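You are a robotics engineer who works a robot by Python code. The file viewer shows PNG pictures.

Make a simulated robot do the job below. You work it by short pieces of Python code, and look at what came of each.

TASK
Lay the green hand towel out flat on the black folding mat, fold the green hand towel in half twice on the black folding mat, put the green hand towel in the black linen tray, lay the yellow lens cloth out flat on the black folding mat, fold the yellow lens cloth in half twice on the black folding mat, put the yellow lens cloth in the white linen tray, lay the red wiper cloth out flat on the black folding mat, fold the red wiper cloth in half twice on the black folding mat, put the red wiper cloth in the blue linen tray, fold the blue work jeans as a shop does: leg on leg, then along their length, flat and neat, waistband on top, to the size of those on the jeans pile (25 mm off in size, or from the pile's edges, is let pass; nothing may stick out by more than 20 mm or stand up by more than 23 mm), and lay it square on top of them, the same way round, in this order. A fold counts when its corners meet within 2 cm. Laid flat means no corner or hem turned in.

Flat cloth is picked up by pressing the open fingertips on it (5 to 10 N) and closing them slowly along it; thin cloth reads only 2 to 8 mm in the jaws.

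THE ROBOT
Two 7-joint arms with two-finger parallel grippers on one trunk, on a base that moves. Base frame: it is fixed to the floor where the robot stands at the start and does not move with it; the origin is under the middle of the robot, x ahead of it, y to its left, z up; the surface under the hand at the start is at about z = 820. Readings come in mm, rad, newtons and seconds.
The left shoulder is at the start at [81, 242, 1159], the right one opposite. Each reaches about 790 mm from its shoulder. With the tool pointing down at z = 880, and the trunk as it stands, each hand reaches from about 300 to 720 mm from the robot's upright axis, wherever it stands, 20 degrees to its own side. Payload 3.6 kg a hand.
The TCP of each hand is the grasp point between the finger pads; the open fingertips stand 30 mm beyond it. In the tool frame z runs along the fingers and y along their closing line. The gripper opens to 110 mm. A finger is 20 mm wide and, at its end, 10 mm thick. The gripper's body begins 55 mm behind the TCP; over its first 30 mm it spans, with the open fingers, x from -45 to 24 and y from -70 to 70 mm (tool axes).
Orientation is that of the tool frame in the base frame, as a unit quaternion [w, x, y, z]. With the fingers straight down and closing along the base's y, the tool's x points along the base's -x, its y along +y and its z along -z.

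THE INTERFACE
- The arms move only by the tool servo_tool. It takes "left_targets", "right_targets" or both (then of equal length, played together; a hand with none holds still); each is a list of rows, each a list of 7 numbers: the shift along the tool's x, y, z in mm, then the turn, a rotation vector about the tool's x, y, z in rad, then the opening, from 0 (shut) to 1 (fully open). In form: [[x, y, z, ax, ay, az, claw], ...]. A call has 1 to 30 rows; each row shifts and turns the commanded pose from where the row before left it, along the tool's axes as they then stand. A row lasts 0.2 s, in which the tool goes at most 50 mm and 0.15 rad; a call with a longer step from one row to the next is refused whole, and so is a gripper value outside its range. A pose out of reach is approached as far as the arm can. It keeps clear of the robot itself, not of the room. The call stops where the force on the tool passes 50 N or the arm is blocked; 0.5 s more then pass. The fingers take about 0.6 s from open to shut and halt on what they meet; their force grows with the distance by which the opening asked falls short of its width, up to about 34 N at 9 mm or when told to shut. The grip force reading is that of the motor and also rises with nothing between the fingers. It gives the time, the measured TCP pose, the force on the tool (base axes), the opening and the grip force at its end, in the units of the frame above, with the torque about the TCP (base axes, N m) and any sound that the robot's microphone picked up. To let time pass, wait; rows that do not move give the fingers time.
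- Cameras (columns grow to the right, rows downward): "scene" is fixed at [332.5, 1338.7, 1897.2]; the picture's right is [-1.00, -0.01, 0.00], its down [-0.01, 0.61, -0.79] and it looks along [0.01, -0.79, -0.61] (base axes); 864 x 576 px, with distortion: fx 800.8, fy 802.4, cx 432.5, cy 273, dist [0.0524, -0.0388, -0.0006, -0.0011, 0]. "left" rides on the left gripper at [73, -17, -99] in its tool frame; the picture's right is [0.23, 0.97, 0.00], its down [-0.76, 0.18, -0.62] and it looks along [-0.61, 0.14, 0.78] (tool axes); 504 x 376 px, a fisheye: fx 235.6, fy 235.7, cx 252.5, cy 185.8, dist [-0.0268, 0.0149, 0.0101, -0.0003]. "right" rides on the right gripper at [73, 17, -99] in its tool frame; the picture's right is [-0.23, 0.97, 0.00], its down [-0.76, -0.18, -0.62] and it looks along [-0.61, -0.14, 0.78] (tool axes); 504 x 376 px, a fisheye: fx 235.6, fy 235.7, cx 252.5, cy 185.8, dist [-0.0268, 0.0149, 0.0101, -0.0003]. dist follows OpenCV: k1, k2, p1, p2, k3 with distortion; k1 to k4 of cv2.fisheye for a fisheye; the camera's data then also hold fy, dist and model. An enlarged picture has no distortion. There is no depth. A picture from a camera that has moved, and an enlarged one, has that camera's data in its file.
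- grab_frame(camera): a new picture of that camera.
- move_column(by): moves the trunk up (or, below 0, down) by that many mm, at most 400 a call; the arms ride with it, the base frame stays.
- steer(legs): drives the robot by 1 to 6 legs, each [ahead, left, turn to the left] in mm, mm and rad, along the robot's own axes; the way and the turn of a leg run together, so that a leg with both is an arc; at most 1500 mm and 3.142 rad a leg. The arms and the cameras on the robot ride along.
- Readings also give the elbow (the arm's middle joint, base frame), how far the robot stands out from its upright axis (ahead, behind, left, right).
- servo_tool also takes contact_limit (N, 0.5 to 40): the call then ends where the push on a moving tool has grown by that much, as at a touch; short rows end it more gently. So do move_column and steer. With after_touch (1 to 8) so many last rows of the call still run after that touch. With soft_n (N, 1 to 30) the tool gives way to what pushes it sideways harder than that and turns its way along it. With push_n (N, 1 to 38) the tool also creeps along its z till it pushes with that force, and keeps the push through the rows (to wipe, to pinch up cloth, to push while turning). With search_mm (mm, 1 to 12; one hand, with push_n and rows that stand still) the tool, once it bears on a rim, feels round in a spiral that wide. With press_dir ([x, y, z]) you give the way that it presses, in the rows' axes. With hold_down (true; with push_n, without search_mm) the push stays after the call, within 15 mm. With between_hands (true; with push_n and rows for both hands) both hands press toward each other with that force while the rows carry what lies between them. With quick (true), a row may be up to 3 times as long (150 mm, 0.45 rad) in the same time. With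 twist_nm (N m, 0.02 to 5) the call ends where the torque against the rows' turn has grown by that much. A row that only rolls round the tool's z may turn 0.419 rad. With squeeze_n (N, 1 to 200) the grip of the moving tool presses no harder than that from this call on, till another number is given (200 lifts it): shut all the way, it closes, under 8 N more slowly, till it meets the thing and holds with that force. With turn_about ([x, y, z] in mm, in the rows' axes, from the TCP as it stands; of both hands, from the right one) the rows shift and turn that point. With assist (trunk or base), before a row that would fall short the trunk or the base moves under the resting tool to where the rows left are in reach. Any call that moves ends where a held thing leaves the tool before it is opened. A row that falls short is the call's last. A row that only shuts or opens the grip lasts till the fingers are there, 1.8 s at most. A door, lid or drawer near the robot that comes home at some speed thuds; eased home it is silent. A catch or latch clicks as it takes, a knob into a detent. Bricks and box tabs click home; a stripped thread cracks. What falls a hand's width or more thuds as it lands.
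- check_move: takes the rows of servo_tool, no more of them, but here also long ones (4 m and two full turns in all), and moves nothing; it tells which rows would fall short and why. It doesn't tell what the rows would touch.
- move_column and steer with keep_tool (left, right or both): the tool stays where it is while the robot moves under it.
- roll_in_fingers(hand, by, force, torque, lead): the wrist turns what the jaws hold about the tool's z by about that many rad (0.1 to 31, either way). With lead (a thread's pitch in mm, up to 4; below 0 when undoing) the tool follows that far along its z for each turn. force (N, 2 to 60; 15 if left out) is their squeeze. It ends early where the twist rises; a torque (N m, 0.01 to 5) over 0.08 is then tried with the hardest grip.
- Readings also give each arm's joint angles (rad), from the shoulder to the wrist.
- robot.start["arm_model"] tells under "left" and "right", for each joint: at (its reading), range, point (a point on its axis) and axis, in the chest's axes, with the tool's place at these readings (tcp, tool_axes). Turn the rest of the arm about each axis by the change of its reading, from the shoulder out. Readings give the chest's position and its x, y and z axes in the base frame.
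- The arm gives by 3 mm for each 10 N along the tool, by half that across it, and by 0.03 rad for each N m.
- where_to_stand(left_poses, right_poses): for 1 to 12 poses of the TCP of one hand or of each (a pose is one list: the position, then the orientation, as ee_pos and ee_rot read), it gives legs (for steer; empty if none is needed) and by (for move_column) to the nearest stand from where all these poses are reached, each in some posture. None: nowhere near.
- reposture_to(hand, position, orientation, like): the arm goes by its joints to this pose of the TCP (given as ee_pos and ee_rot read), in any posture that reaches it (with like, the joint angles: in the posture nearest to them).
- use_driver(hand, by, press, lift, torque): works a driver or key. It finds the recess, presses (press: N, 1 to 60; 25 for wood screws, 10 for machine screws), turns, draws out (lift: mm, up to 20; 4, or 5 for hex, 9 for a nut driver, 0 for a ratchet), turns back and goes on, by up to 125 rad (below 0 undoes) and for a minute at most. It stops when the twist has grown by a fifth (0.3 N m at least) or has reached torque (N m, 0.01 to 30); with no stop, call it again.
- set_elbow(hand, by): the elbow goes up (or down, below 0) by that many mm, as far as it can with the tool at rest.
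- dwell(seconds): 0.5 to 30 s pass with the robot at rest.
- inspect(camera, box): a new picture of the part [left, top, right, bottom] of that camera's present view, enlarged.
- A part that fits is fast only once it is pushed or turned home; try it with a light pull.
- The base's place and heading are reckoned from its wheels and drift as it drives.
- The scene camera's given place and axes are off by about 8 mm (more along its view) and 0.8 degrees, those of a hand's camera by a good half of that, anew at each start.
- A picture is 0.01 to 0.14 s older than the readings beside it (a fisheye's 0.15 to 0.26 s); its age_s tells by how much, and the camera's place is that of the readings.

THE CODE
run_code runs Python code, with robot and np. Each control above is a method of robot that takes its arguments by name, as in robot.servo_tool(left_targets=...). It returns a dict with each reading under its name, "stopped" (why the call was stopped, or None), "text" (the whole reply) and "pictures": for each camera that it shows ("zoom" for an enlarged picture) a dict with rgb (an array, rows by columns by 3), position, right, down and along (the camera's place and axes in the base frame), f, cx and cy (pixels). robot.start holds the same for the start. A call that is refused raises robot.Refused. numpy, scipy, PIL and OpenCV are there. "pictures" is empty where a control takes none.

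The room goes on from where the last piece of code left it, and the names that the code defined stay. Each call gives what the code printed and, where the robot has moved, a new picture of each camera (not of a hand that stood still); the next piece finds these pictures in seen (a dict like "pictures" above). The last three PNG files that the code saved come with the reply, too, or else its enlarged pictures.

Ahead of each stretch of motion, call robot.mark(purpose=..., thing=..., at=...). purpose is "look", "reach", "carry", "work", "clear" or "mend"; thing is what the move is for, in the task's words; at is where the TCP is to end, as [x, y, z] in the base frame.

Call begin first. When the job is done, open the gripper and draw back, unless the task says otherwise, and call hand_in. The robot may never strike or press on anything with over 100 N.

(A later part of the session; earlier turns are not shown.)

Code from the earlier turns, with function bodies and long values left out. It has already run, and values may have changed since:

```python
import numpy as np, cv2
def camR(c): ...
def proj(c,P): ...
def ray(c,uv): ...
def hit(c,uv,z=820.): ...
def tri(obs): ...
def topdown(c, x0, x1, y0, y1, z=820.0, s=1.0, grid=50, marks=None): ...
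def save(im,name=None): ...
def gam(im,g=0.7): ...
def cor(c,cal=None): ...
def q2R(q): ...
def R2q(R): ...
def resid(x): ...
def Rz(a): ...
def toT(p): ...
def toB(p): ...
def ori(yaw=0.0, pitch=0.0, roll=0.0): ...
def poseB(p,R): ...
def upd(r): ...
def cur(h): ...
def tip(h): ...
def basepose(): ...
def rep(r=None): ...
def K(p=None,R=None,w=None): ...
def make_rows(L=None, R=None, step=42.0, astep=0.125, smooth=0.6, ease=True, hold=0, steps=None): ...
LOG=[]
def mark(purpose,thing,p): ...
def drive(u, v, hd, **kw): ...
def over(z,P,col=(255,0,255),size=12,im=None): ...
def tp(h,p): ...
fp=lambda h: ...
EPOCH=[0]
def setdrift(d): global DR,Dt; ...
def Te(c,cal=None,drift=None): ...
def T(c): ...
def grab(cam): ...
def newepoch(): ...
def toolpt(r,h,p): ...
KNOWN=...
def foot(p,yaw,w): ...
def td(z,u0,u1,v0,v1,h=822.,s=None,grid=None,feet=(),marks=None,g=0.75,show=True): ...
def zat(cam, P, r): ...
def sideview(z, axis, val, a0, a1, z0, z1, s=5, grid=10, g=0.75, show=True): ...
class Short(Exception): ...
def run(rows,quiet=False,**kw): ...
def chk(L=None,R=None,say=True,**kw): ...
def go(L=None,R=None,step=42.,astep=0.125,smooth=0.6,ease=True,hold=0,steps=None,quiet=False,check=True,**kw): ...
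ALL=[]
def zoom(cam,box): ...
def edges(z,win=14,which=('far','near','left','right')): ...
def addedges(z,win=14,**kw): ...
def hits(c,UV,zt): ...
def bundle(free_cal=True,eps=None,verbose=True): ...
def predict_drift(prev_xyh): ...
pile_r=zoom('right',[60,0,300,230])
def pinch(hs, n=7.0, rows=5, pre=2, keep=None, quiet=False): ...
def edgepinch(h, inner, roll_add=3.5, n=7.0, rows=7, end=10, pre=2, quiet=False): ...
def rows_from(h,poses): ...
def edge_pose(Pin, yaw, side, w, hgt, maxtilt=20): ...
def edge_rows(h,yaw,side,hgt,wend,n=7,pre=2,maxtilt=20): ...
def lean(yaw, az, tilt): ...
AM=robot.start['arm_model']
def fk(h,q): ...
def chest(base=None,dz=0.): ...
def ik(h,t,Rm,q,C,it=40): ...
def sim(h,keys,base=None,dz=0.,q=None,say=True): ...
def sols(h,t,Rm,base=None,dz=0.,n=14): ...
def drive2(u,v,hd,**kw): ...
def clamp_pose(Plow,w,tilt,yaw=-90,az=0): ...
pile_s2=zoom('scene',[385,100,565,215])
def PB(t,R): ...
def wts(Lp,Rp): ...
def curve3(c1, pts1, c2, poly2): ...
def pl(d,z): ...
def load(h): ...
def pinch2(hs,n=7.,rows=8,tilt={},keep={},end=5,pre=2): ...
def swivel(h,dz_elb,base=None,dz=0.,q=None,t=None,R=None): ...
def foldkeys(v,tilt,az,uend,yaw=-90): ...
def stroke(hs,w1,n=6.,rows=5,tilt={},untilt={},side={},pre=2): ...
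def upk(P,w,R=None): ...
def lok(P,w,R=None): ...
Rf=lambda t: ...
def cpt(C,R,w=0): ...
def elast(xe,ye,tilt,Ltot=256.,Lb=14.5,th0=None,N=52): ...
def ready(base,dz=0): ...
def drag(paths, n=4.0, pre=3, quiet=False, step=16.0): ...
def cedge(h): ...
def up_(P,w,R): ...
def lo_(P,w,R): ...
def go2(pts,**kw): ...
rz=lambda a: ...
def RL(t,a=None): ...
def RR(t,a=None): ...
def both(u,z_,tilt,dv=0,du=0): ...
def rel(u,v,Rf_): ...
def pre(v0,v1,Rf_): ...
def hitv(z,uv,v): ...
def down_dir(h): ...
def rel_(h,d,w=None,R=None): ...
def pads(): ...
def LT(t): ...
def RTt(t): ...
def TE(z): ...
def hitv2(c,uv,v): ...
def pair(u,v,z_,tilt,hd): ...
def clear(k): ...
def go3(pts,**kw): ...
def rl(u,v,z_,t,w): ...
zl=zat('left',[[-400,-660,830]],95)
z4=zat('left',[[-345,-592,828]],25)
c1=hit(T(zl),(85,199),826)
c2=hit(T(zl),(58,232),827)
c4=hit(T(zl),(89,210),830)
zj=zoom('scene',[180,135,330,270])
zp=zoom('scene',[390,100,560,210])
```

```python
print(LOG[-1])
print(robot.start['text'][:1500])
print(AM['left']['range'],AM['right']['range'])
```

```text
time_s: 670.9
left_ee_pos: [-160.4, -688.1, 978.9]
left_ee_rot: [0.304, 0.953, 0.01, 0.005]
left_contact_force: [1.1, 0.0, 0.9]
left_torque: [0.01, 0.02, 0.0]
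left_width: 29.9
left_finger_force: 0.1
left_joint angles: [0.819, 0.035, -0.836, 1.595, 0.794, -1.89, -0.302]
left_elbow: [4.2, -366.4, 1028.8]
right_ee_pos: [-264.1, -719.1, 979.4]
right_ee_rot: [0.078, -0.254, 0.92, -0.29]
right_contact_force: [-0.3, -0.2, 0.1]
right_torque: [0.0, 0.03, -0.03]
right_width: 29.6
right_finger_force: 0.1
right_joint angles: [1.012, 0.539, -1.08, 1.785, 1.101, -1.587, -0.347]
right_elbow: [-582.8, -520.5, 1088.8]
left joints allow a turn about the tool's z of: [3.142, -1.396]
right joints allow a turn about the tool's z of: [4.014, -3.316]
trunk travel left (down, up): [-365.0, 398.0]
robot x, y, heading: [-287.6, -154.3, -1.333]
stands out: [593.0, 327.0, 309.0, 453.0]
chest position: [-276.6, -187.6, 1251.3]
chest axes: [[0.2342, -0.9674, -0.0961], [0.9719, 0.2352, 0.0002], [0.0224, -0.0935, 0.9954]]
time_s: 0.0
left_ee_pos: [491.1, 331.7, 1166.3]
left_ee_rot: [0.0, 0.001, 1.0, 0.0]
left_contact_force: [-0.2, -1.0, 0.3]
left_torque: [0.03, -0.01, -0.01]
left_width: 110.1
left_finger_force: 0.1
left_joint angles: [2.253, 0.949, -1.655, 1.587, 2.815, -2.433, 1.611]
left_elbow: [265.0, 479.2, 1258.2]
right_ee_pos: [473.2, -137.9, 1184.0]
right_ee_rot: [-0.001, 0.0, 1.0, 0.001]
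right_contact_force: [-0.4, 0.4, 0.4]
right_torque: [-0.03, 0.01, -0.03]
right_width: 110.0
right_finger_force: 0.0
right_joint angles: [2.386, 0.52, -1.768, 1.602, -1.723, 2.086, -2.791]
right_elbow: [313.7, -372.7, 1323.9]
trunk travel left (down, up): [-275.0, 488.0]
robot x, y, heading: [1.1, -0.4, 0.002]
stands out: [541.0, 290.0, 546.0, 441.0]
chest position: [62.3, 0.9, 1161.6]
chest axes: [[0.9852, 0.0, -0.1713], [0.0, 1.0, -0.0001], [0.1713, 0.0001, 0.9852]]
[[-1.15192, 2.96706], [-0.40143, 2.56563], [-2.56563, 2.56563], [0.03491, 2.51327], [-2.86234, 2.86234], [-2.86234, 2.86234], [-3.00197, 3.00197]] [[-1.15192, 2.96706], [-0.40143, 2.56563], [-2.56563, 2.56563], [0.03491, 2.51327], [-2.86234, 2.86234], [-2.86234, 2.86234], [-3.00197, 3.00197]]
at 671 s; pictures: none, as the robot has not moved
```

```python
def enh(im,clip=3.0):
    lab=cv2.cvtColor(np.ascontiguousarray(im).astype(np.uint8),cv2.COLOR_RGB2LAB)
    lab[...,0]=cv2.createCLAHE(clip,(4,4)).apply(lab[...,0])
    lab[...,1:]=np.clip((lab[...,1:].astype(float)-128)*1.6+128,0,255).astype(np.uint8)
    return cv2.cvtColor(lab,cv2.COLOR_LAB2RGB)
ims=[zoom('scene',[188,142,318,262]) for _ in range(4)]
zj2=dict(ims[0]); zj2['rgb']=np.mean([z['rgb'] for z in ims],0)
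save(cv2.resize(enh(gam(zj2['rgb'])),None,fx=1.5,fy=1.5,interpolation=cv2.INTER_CUBIC))
for i,z in enumerate(ALL):
    if z['cam']=='scene': continue
    c=TE(z); H,W=z['rgb'].shape[:2]; uv=proj(c,np.array([650,-530,880.]))
    if 25<uv[0]<W-25 and 25<uv[1]<H-25: print(i,z['cam'],z.get('ep'),np.round(c['position']),round(z['f']),uv.round(0), 'mm/px %.1f'%(np.linalg.norm(c['position']-[650,-530,880])/z['f']))
```

```text
53 left 3 [ 255. -155. 1088.] 161 [302. 436.] mm/px 3.6
58 left 4 [ 253. -160. 1086.] 161 [304. 438.] mm/px 3.6
59 left 4 [  93. -118.  865.] 307 [299. 394.] mm/px 2.3
61 left 4 [  93. -118.  865.] 541 [396. 444.] mm/px 1.3
62 left 4 [ 120. -118.  877.] 444 [306. 472.] mm/px 1.5
126 right 5 [ 228. -271. 1194.] 118 [236. 294.] mm/px 5.0
250 right 5 [ 249. -108. 1006.] 118 [158. 342.] mm/px 5.1
253 right 5 [ 253. -111.  955.] 118 [145. 362.] mm/px 5.0
256 right 5 [ 251. -113.  955.] 118 [145. 362.] mm/px 5.0
259 right 5 [ 260. -120.  995.] 118 [153. 346.] mm/px 4.9
265 right 5 [ 259. -194.  955.] 118 [157. 359.] mm/px 4.4
266 right 5 [ 315. -123.  956.] 118 [444. 346.] mm/px 4.5
282 left 6 [ 192. -117. 1205.] 410 [338. 404.] mm/px 1.7
284 left 6 [ 323. -119. 1040.] 175 [402. 424.] mm/px 3.1
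286 left 6 [ 179. -140.  899.] 293 [288. 391.] mm/px 2.1
295 left 6 [ 177. -142.  890.] 192 [451. 452.] mm/px 3.2
296 left 6 [ 177. -142.  890.] 446 [323. 466.] mm/px 1.4
300 left 6 [ 171. -141.  875.] 394 [275. 431.] mm/px 1.6
302 left 6 [ 120. -102.  941.] 338 [244. 354.] mm/px 2.0
313 left 6 [ 120. -161.  863.] 574 [418. 368.] mm/px 1.1
315 left 6 [ 135. -160.  882.] 574 [394. 367.] mm/px 1.1
317 left 6 [ 154. -187.  946.] 326 [291. 423.] mm/px 1.9
319 left 6 [ 143. -205.  895.] 326 [303. 440.] mm/px 1.8
321 left 6 [ 183. -189. 1006.] 249 [396. 457.] mm/px 2.4
335 left 6 [ 100. -132.  881.] 427 [350. 407.] mm/px 1.6
337 left 6 [ 137. -129.  885.] 427 [379. 355.] mm/px 1.5
339 left 6 [ 239. -148.  999.] 304 [311. 410.] mm/px 1.9
341 left 6 [ 253. -146. 1006.] 266 [285. 357.] mm/px 2.1
343 left 6 [ 179. -148.  929.] 266 [328. 355.] mm/px 2.3
345 left 6 [ 154. -146.  905.] 266 [329. 346.] mm/px 2.4
347 left 6 [ 137. -144.  869.] 325 [316. 380.] mm/px 2.0
349 left 6 [ 153. -117.  888.] 325 [322. 366.] mm/px 2.0
352 left 6 [ 157. -143.  911.] 266 [325. 349.] mm/px 2.4
354 left 6 [ 137. -143.  876.] 325 [312. 380.] mm/px 2.0
367 left 6 [106. -78. 884.] 621 [392. 457.] mm/px 1.1
370 left 6 [110. -54. 939.] 633 [426. 436.] mm/px 1.1
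397 left 6 [ 126. -119.  891.] 785 [457. 458.] mm/px 0.8
399 left 6 [ 251. -154. 1128.] 172 [395. 360.] mm/px 3.5
491 left 9 [163.  70. 834.] 795 [458. 323.] mm/px 1.0
at 671 s; pictures: v634.png
```

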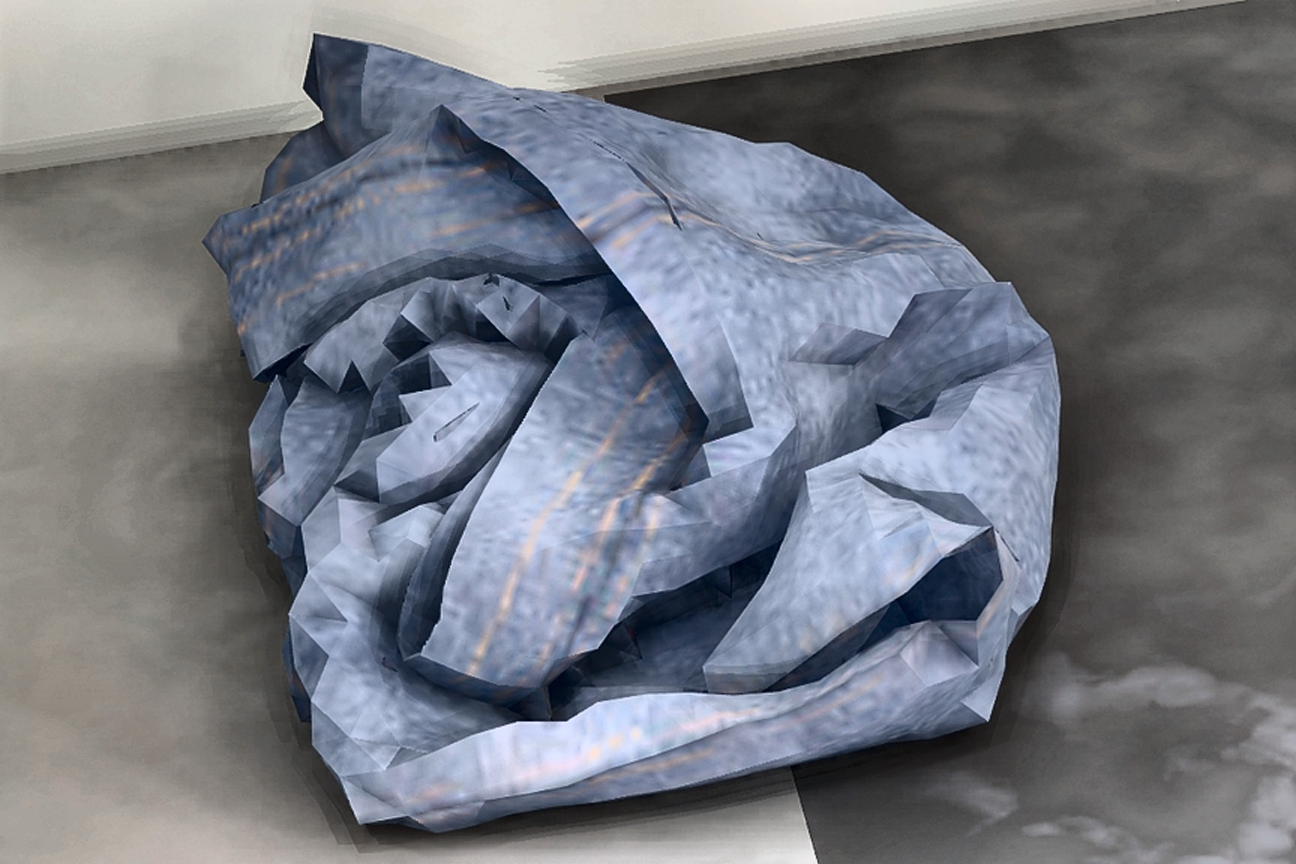

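```python
mark('clear','red wiper cloth',[-370,-480,1080])
go(L=K([-270,-490,1080],lean(-93.6-90-5,-93.6-5,38),60),R=K([-470,-470,1080],lean(-93.6+90+5,-93.6+5,38),60),step=40)
mark('reach','blue work jeans',[470,-230,1080])
r=drive2(5,-62,-8)
print(addedges(zat('left',[[253,0,821],[630,0,821]],120)),addedges(zat('right',[[253,-300,821],[630,-250,821]],120)))
zs=zat('scene',[tip('left'),tip('right')],90); save(gam(zs['rgb']))
```

```text
L tip [-269.6 -491.4 1080.8] z-ax [-0.09 -0.61 -0.79] yaw 171 w 60.4 F [-0.2 -0.  -0.5] grip 0.0 elb [  28. -377. 1170.]
R tip [-471.8 -469.4 1078.4] z-ax [ 0.02 -0.62 -0.79] yaw 2 w 59.5 F [-0.  -0.3  0.1] grip 0.1 elb [-745. -294. 1153.]
t 673.7 base [-319.192  -21.188   -1.633]
L tip [ 481.1  -34.4 1080. ] z-ax [ 0.6  -0.12 -0.79] yaw -101 w 60.4 F [ 0.4  0.3 -0.6] grip 0.1 elb [ 377.  266. 1172.]
R tip [ 451.3 -234.3 1077.9] z-ax [ 0.62 -0.   -0.79] yaw 90 w 59.5 F [ 0.2  0.6 -0.7] grip 0.0 elb [ 267. -502. 1157.]
t 677.9 base [ 10.186 -65.65   -0.102]
predicted base [  8.795 -74.96   -0.159]
{'far': 21, 'near': 13, 'left': 0, 'right': 0} {'far': 0, 'near': 16, 'left': 0, 'right': 0}
at 678 s; pictures: scene, right, left, v635.png
```

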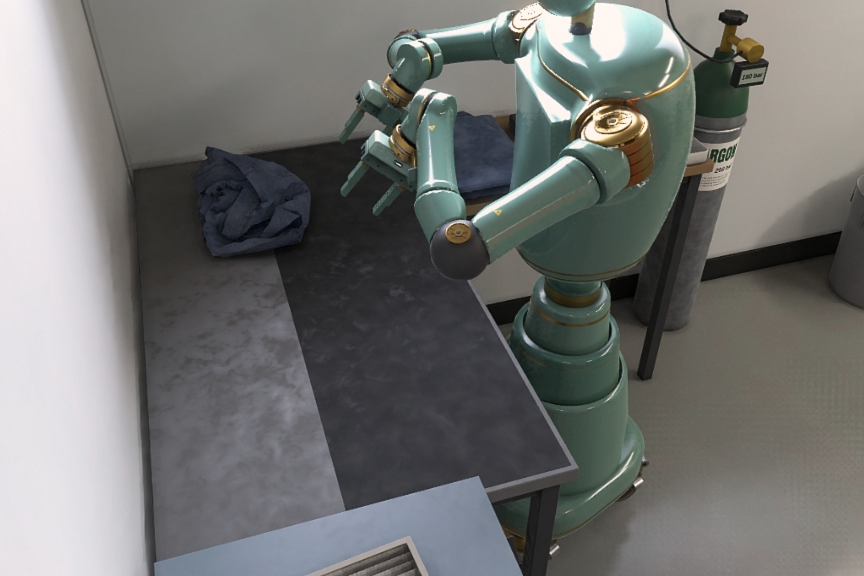

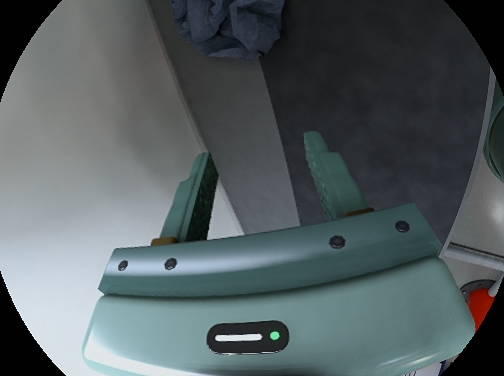

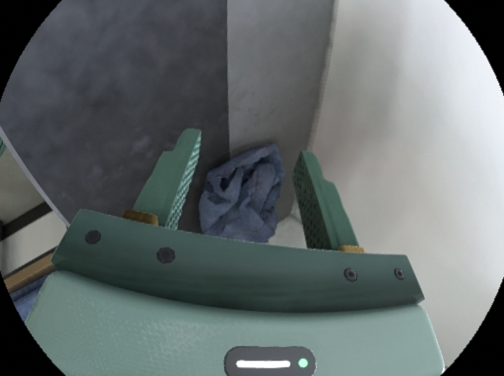

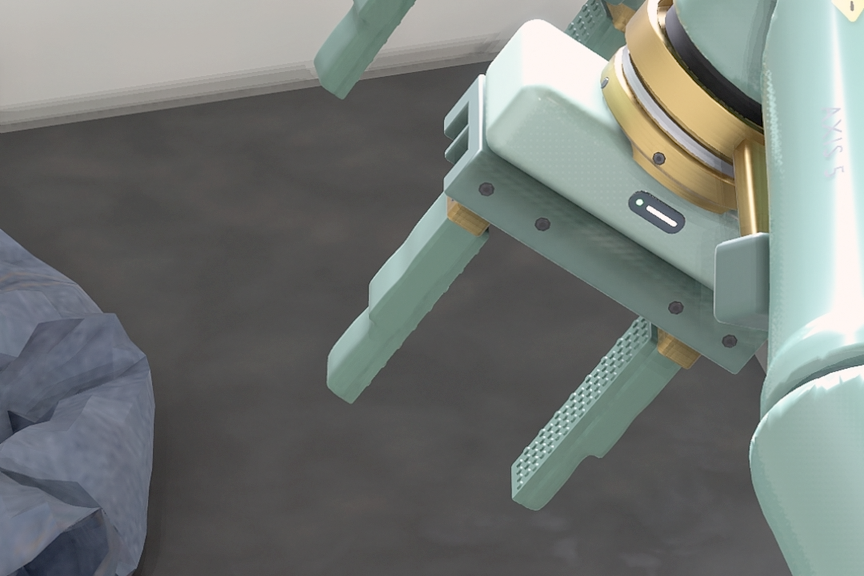

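```python
jl=zat('left',[[650,-530,870]],210); save(enh(gam(jl['rgb']),2.))
jr=zat('right',[[650,-530,870]],210); save(enh(gam(jr['rgb']),2.))
print(EPOCH, jl['ep'])
for nm,uv in (('a',(250,515)),('b',(627,457)),('c',(226,51)),('d',(456,431)),('e',(300,92)),('f',(160,173))):
    print(nm,[hit(T(zj),uv,h).round(0) for h in (830,880,930)])
```

```text
[11] 11
a [array([ 760., -327.,  830.]), array([ 759., -257.,  880.]), array([ 758., -187.,  930.])]
b [array([ 567., -319.,  830.]), array([ 575., -250.,  880.]), array([ 583., -181.,  930.])]
c [array([ 725., -816.,  830.]), array([ 726., -724.,  880.]), array([ 726., -631.,  930.])]
d [array([ 649., -369.,  830.]), array([ 653., -298.,  880.]), array([ 657., -226.,  930.])]
e [array([ 687., -752.,  830.]), array([ 689., -662.,  880.]), array([ 692., -573.,  930.])]
f [array([ 776., -681.,  830.]), array([ 774., -595.,  880.]), array([ 773., -508.,  930.])]
at 678 s; pictures: v636.png, v637.png
```

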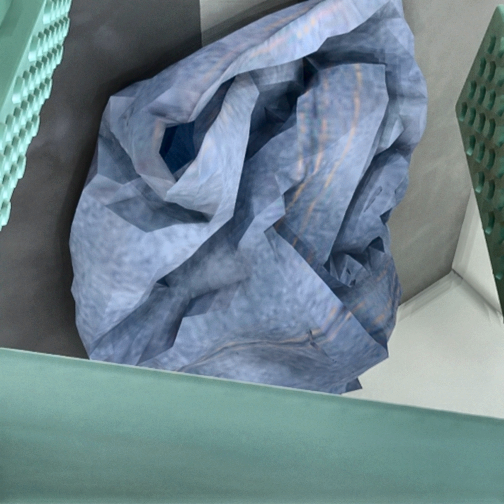

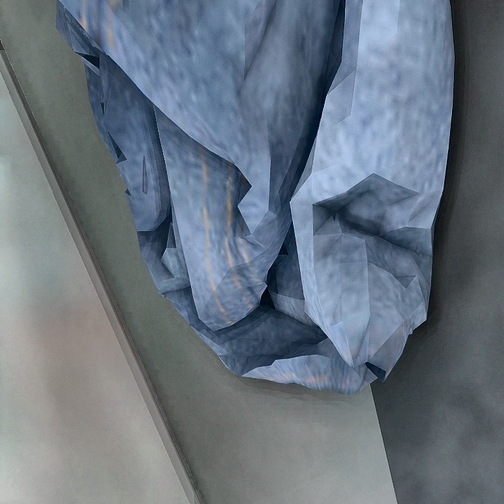

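```python
def known(z,uv,h,sx,up):
    R=q2R(z['st'][h+'_ee_rot']); p=np.array(z['st'][h+'_ee_pos']); w=z['st'][h+'_width']
    sy=np.sign(R[2,1])*(1 if up else -1)
    KNOWN.append((z,np.array(uv,float),p+R@np.array([10*sx,sy*w/2,30.])))
known(zs,(352,403),'left',1,True); known(zs,(513,499),'left',1,False); known(zs,(342,99),'right',-1,True)
s=bundle(free_cal=False,eps=[EPOCH[0]]); rep()
for z,uv,P in KNOWN[-3:]: print(proj(T(z),toT(P)).round(1),uv)
for P in ([630,-761,821],[915,-770,821]): print(proj(T(jl),np.array(P,float)))
print(tri([(T(zj),(456,431)),(T(jl),(252,78))]),tri([(T(zj),(627,457)),(T(jl),(110,96))]),tri([(T(zj),(627,457)),(T(jr),(425,322))]))
print(tri([(T(zj),(300,92)),(T(jl),(388,354))]),tri([(T(zj),(459,281)),(T(jl),(275,228))]),tri([(T(zj),(226,51)),(T(jl),(361,388))]))
```

```text
{11: array([-3.8036, 38.3232, -0.0274])} max res 1.52 rms 0.52
L tip [ 483.8  -64.2 1080. ] z-ax [ 0.59 -0.15 -0.79] yaw -104 w 60.4 F [ 0.4  0.3 -0.6] grip 0.1 elb [ 397.  241. 1172.]
R tip [ 443.1 -262.2 1077.9] z-ax [ 0.62 -0.04 -0.79] yaw 86 w 59.5 F [ 0.2  0.6 -0.7] grip 0.0 elb [ 245. -520. 1157.]
t 677.9 base [ 11.88  -69.665  -0.157]
[352.1 403.9] [352. 403.]
[508.8 496.4] [513. 499.]
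[346.3 100.6] [342.  99.]
[221.1849 413.223 ]
[453.161  266.5599]
(array([ 649.4436, -351.4794,  841.2597]), [0.9064401079231793, 0.9064401079233032]) (array([ 566.3832, -329.251 ,  825.228 ]), [2.1580237879710293, 2.15802378797104]) (array([ 567.8283, -327.6559,  825.9092]), [2.5937464353202753, 2.5937464353202806])
(array([ 692.0348, -554.1182,  942.0708]), [1.5681409263622301, 1.5681409263619874]) (array([ 631.7419, -425.5117,  887.7968]), [1.5250374918779241, 1.5250374918778735]) (array([ 724.8653, -705.7206,  892.8468]), [2.904394622093706, 2.904394622093756])
at 678 s; pictures: none, as the robot has not moved
```

```python
Rp=lean(45,-5,35)
sim('right',[K([610,-480,1030],Rp),K([665,-495,905],Rp)])
mark('reach','blue work jeans',[660,-495,915])
go(R=[K([540,-380,1070],lean(65,-8,36),90),K([612,-478,1025],Rp,100)],L=[K([470,0,1090],None,70),K([455,50,1100],lean(-100,-10,38),80)],step=40)
jr2=zat('right',[[660,-520,920]],170); save(enh(gam(jr2['rgb']),2.))
```

```text
[ 610. -480. 1030.] err 0 [ 1.08  0.72 -0.75  1.48  1.31 -1.6   0.02] elbow [ 214. -537. 1131.] wrist [ 484. -469. 1210.]
[ 665. -495.  905.] err 0 [ 1.05  0.49 -0.79  0.93  1.09 -1.14 -0.38] elbow [ 250. -480. 1102.] wrist [ 539. -484. 1085.]
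Traceback (most recent call last):
  File "code353", line 4, in <module>
    go(R=[K([540,-380,1070],lean(65,-8,36),90),K([612,-478,1025],Rp,100)],L=[K([470,0,1090],None,70),K([455,50,1100],lean(-100,-10,38),80)],step=40)
    ~~^^^^^^^^^^^^^^^^^^^^^^^^^^^^^^^^^^^^^^^^^^^^^^^^^^^^^^^^^^^^^^^^^^^^^^^^^^^^^^^^^^^^^^^^^^^^^^^^^^^^^^^^^^^^^^^^^^^^^^^^^^^^^^^^^^^^^^^^^^^^^^
Short: not moved: left hand would fall short: row 8 (row 8: joint 4 at its end (1 is at the shoulder); short by 9.0 mm and 0.017 rad; the last pose is in reach with the trunk moved by 50.0 mm; with assist the robot looks for a place from which the rows are in reach)
at 678 s; pictures: scene
```

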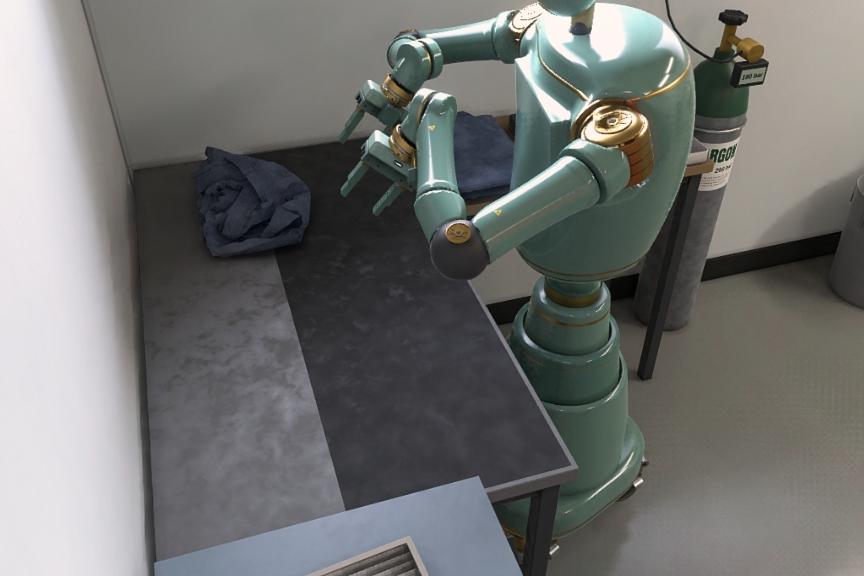

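```python
go(R=[K([540,-380,1070],lean(65,-8,36),90),K([612,-478,1025],Rp,100)],step=40)
jr2=zat('right',[[660,-520,920]],170); save(enh(gam(jr2['rgb']),2.))
jl2=zat('left',[[670,-500,915]],90); save(enh(gam(jl2['rgb']),2.))
```

```text
L tip [ 484.5  -64.9 1079.5] z-ax [ 0.59 -0.15 -0.79] yaw -104 w 60.4 F [-0.4 -0.5 -0.5] grip 0.0 elb [ 397.  240. 1168.]
R tip [ 611.9 -478.  1025.1] z-ax [ 0.57 -0.05 -0.82] yaw 39 w 99.7 F [ 0.3 -0.  -0.3] grip 0.0 elb [ 216. -538. 1133.]
t 681.0 base [ 11.811 -69.853  -0.157]
at 681 s; pictures: scene, right, v638.png, v639.png
```

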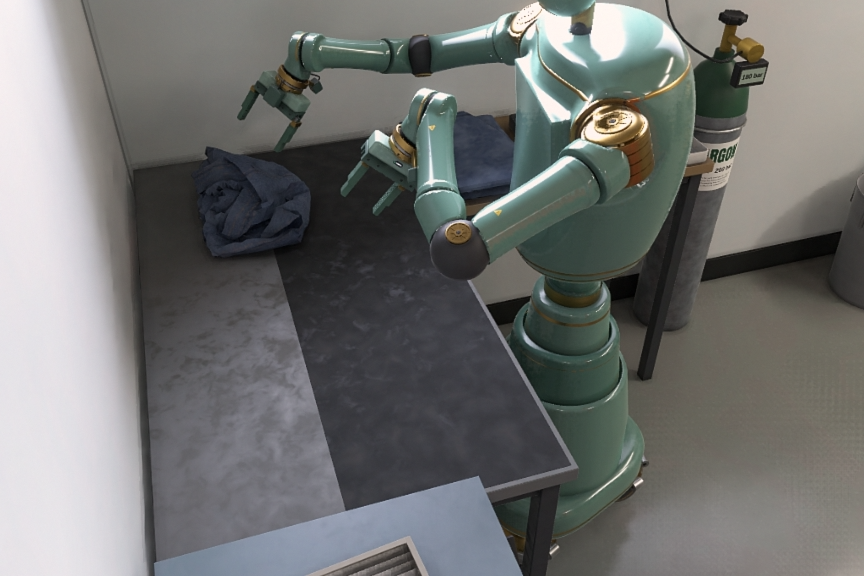

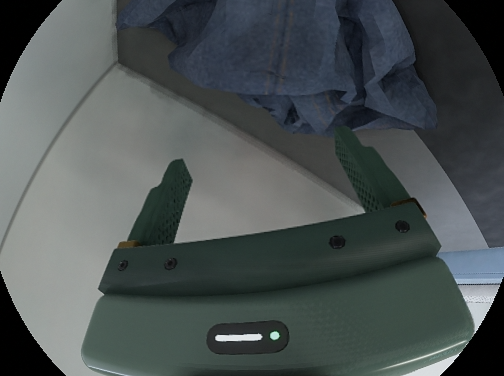

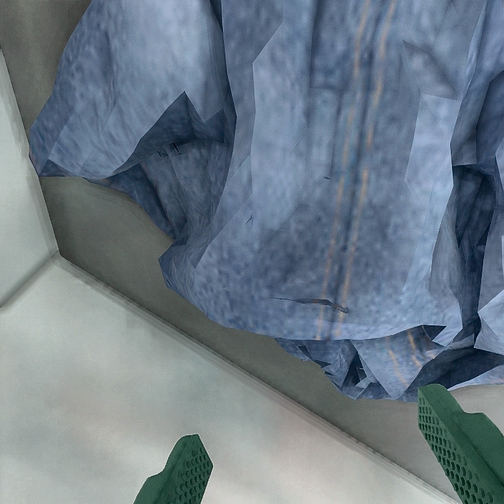

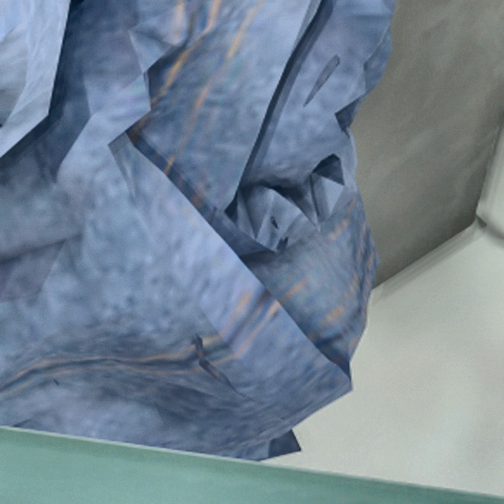

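```python
a=zoom('right',[300,0,450,140]); save(cv2.resize(enh(gam(a['rgb']),2.),None,fx=1.6,fy=1.6,interpolation=cv2.INTER_CUBIC)); ja=a
b=zat('left',[[610,-380,860]],90); save(cv2.resize(enh(gam(b['rgb']),2.),None,fx=1.6,fy=1.6,interpolation=cv2.INTER_CUBIC)); jb=b
c=zat('left',[[730,-560,880]],110); save(cv2.resize(enh(gam(c['rgb']),2.),None,fx=1.6,fy=1.6,interpolation=cv2.INTER_CUBIC)); jc=c
```

```text
at 681 s; pictures: v640.png, v641.png, v642.png
```

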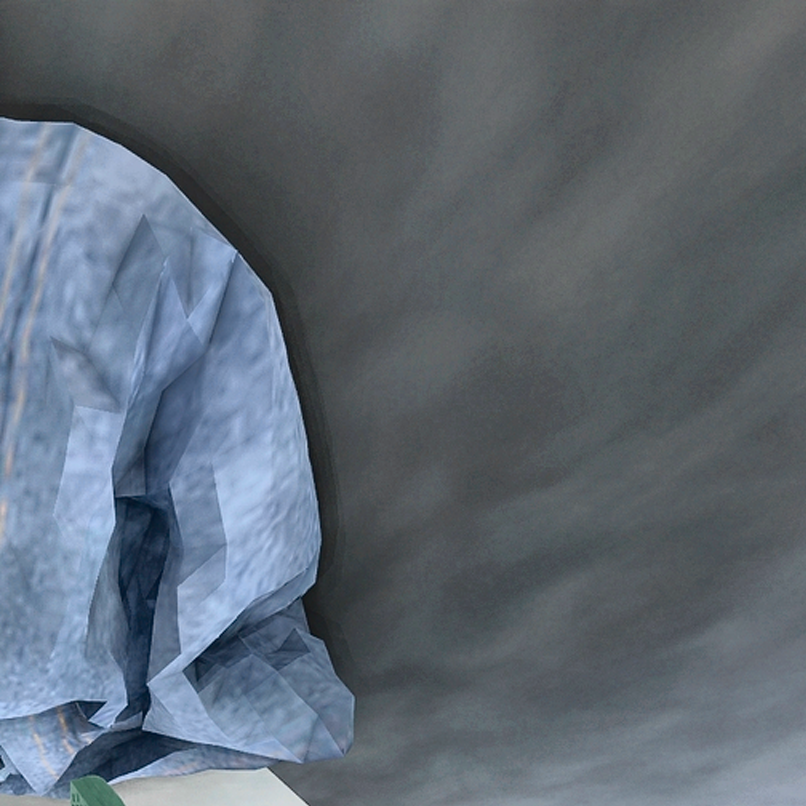

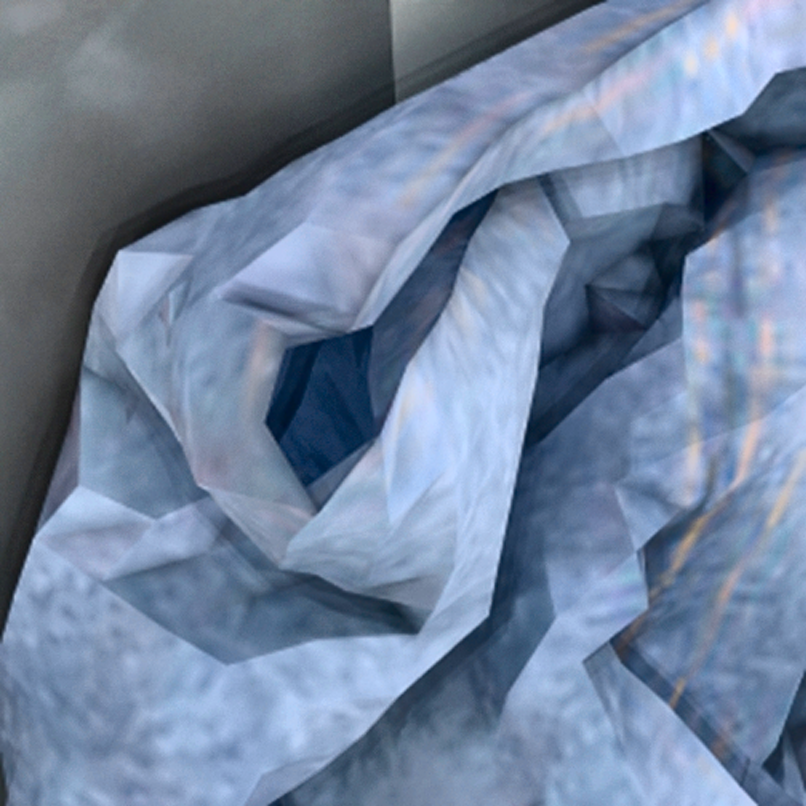

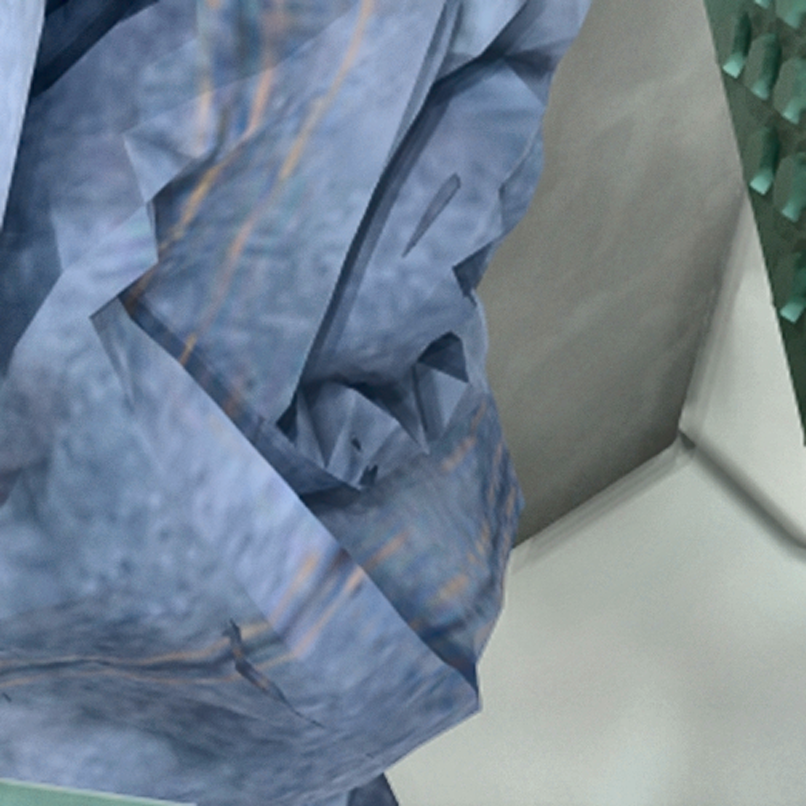

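```python
P=tri([(T(jr2),(328,341)),(T(jl2),(266,294)),(T(zj),(390,172))]); print('edge at seam',P)
print('slit',tri([(T(jr2),(344,309)),(T(jl2),(199,339)),(T(zj),(441,165))]))
print('slit2',tri([(T(jr2),(272,298)),(T(jl2),(247,397))]))
print('edge R corner',tri([(T(jr2),(221,328)),(T(jl2),(352,388)),(T(zj),(300,92))]))
print('edge L',tri([(T(jr2),(447,327)),(T(jl2),(127,133)),(T(zj),(459,281))]))
print('dot',tri([(T(jr2),(327,178)),(T(jl2),(56,382))]))
```

```text
edge at seam (array([ 655.2816, -478.91  ,  930.8329]), [0.5231130528566403, 3.2904748131813393, 3.6017329268994622])
slit (array([ 628.7601, -483.6565,  928.3561]), [0.6730988331334862, 3.964541288916752, 4.343163746183101])
slit2 (array([ 644.6519, -525.1009,  940.0978]), [0.38259833150930633, 0.3825983315092655])
edge R corner (array([ 689.7721, -547.7347,  946.2659]), [1.4780032085568306, 4.177712746346979, 3.5449664836081385])
edge L (array([ 626.6258, -413.9727,  893.1589]), [6.241807164337228, 3.078754871368415, 5.874761367628496])
dot (array([ 597.7102, -528.9883,  896.2   ]), [0.48414289495144736, 0.4841428949516973])
at 681 s; pictures: none, as the robot has not moved
```

```python
def frame(zax,yax):
    z=np.array(zax,float); z/=np.linalg.norm(z); y=np.array(yax,float); y-=z*(y@z); y/=np.linalg.norm(y)
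    return np.c_[np.cross(y,z),y,z]
Rg=frame([0.53,-0.08,-0.83],[-0.40,0.85,-0.34])
G=np.array([641,-494,923.])
go(R=K(G-25*Rg[:,2],Rg,96),step=28)
go(R=K(G+24*Rg[:,2],Rg,96),step=10,contact_limit=6,ease=False)
save(gam(grab('right')['rgb'],.6))
z=zat('left',[[660,-490,915]],90); save(enh(gam(z['rgb']),2.))
```

```text
L tip [ 484.4  -65.  1079.7] z-ax [ 0.59 -0.15 -0.79] yaw -104 w 60.4 F [-0.1  0.3 -0.1] grip 0.0 elb [ 397.  240. 1168.]
R tip [ 628.4 -493.2  943.7] z-ax [ 0.54 -0.08 -0.84] yaw 25 w 97.1 F [-0.2  0.2 -0.1] grip 0.1 elb [ 224. -514. 1107.]
t 682.3 base [ 11.811 -69.853  -0.157]
L tip [ 484.3  -64.9 1079.6] z-ax [ 0.59 -0.15 -0.79] yaw -104 w 60.4 F [-0.3  0.5 -0.1] grip 0.0 elb [ 397.  240. 1168.]
R tip [ 653.1 -495.4  903.8] z-ax [ 0.54 -0.08 -0.84] yaw 25 w 95.7 F [-0.4  1.4  0.6] grip 0.6 elb [ 246. -488. 1102.]
t 685.0 base [ 11.811 -69.853  -0.157]
at 685 s; pictures: scene, right, v643.png, v644.png
```

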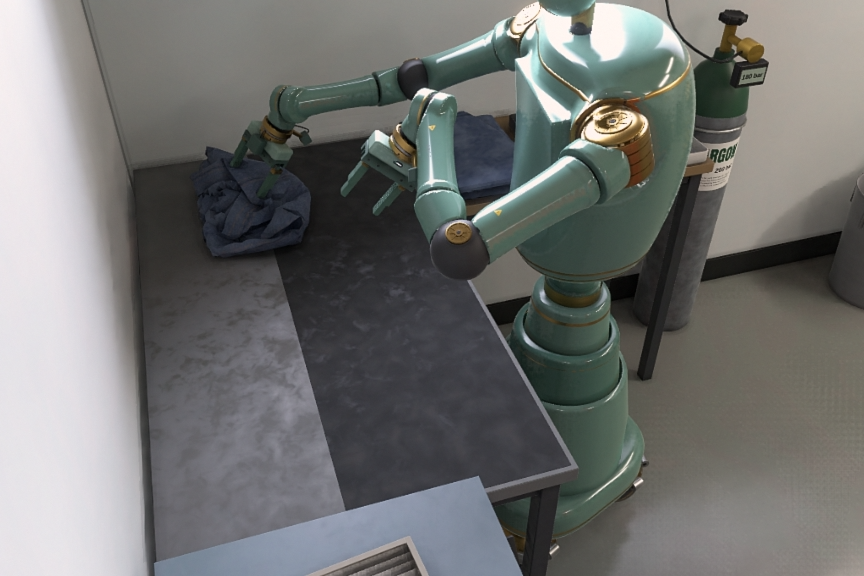

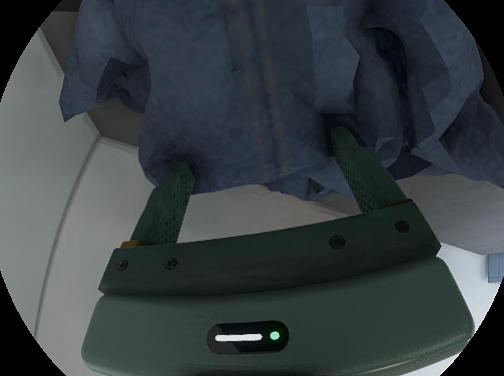

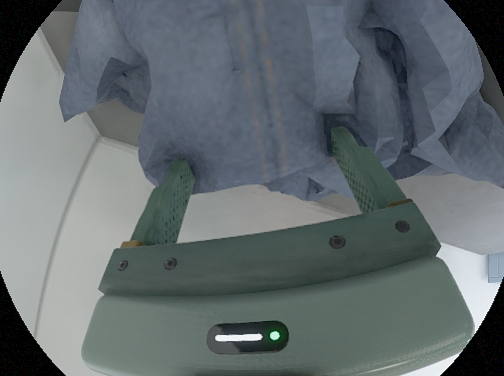

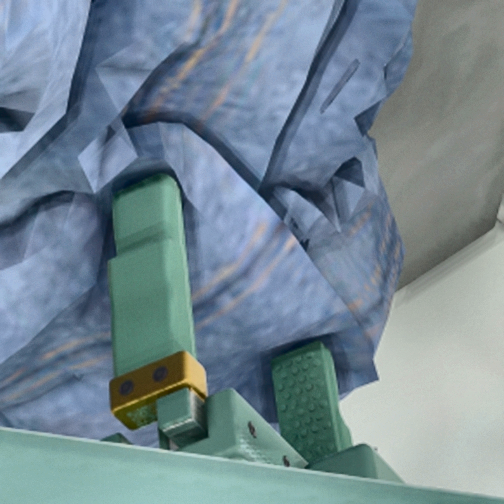

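```python
w0=96/110
run({'right_targets':[[0,0,2.0 if i<5 else 0,0,0,0,w0*(1-(i+1)/7)] for i in range(7)]+[[0,0,0,0,0,0,0]]*2})
save(gam(grab('right')['rgb'],.6))
z=zat('left',[[660,-490,915]],90); save(enh(gam(z['rgb']),2.))
```

```text
L tip [ 484.2  -64.7 1079.6] z-ax [ 0.59 -0.15 -0.79] yaw -104 w 60.4 F [-0.4 -0.3 -0.6] grip 0.1 elb [ 397.  240. 1168.]
R tip [ 658.8 -494.7  895.8] z-ax [ 0.53 -0.08 -0.84] yaw 25 w 10.5 F [-0.5  1.2  2.1] grip 31.2 elb [ 251. -477. 1103.]
t 688.1 base [ 11.811 -69.853  -0.157]
at 688 s; pictures: scene, right, v645.png, v646.png
```

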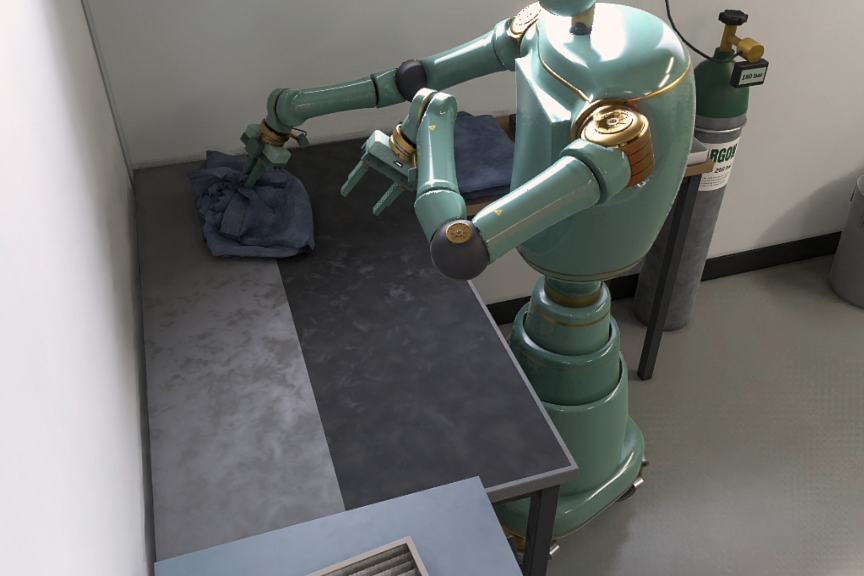

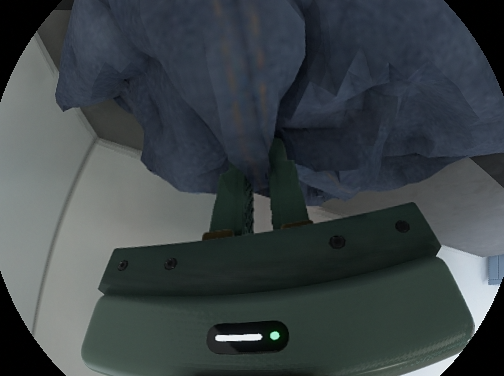

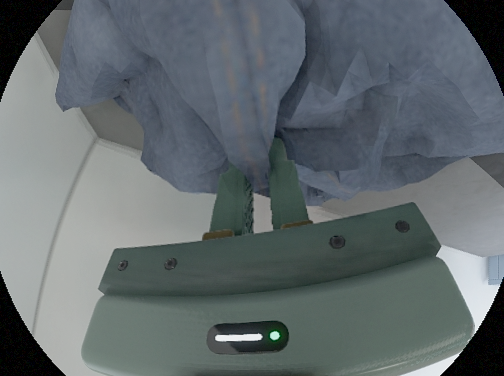

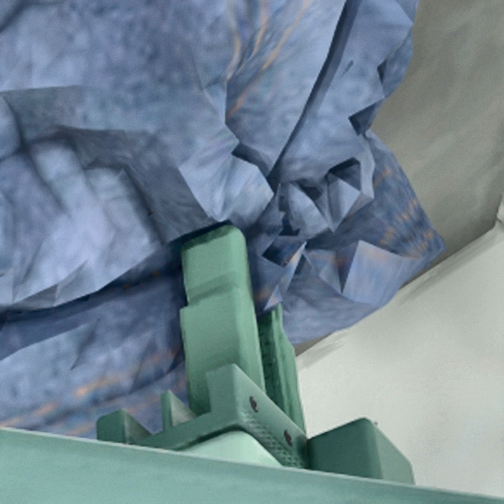

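```python
mark('work','blue work jeans',[590,-330,1350])
ks=[K([650,-480,1020],Rg),K([620,-410,1200],lean(35,-5,38)),K([590,-340,1350],lean(45,-5,42))]
sim('right',ks)
go(R=ks,steps=[30,42,42],hold=2)
zs=zoom('scene',[130,0,430,300]); save(enh(gam(zs['rgb']),2.))
save(gam(grab('left')['rgb'],.6))
```

```text
[ 650. -480. 1020.] err 0 [ 1.18  0.57 -0.77  1.21  1.24 -1.58  0.17] elbow [ 253. -502. 1139.] wrist [ 532. -462. 1205.]
[ 620. -410. 1200.] err 0 [ 1.43  0.56 -0.76  1.49  1.55 -2.04  0.51] elbow [ 273. -504. 1207.] wrist [ 485. -398. 1373.]
[ 590. -340. 1350.] err 0 [ 1.79  0.42 -0.83  1.43  1.84 -2.35  0.65] elbow [ 296. -466. 1307.] wrist [ 443. -327. 1513.]
L tip [ 484.8  -65.1 1079.4] z-ax [ 0.59 -0.15 -0.79] yaw -104 w 60.4 F [ 0.   0.6 -0.3] grip 0.0 elb [ 397.  240. 1168.]
R tip [ 590.1 -341.5 1349.6] z-ax [ 0.67 -0.06 -0.74] yaw 37 w 10.7 F [ 0.9 -0.6 -4.4] grip 29.9 elb [ 292. -468. 1310.]
t 691.8 base [ 11.717 -69.818  -0.157]
at 693 s; pictures: scene, right, v647.png, v648.png
```

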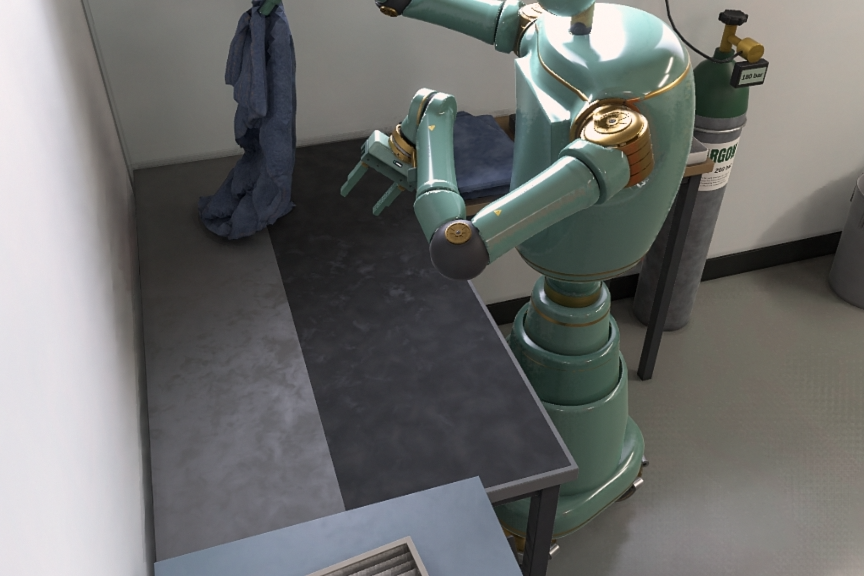

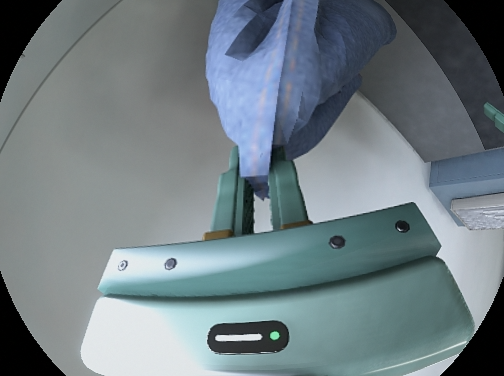

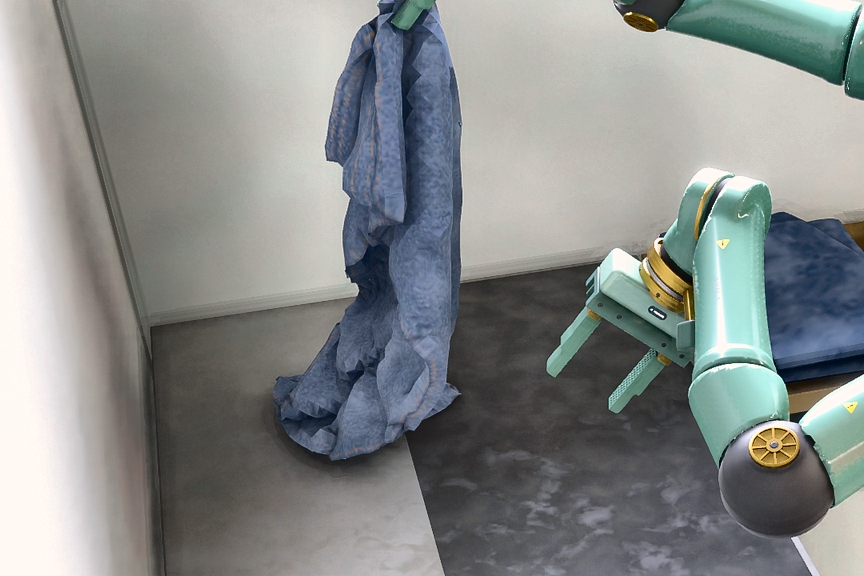

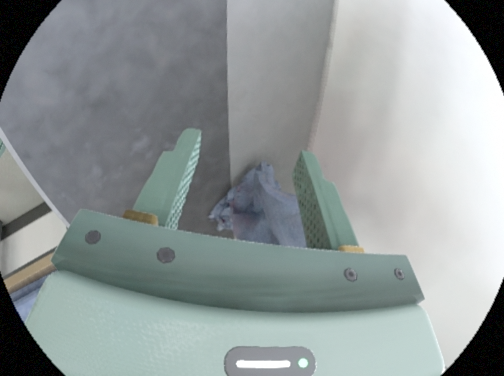

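```python
def zavg(cam,box,n=3):
    ims=[zoom(cam,box) for _ in range(n)]; z=dict(ims[0]); z['rgb']=np.mean([q['rgb'] for q in ims],0).astype(np.uint8); return z
za=zavg('scene',[190,0,334,96]); save(enh(gam(za['rgb']),2.))
zb=zavg('scene',[190,70,334,166]); save(enh(gam(zb['rgb']),2.))
zc=zavg('scene',[180,150,324,246]); save(enh(gam(zc['rgb']),2.))
```

```text
at 695 s; pictures: v649.png, v650.png, v651.png
```

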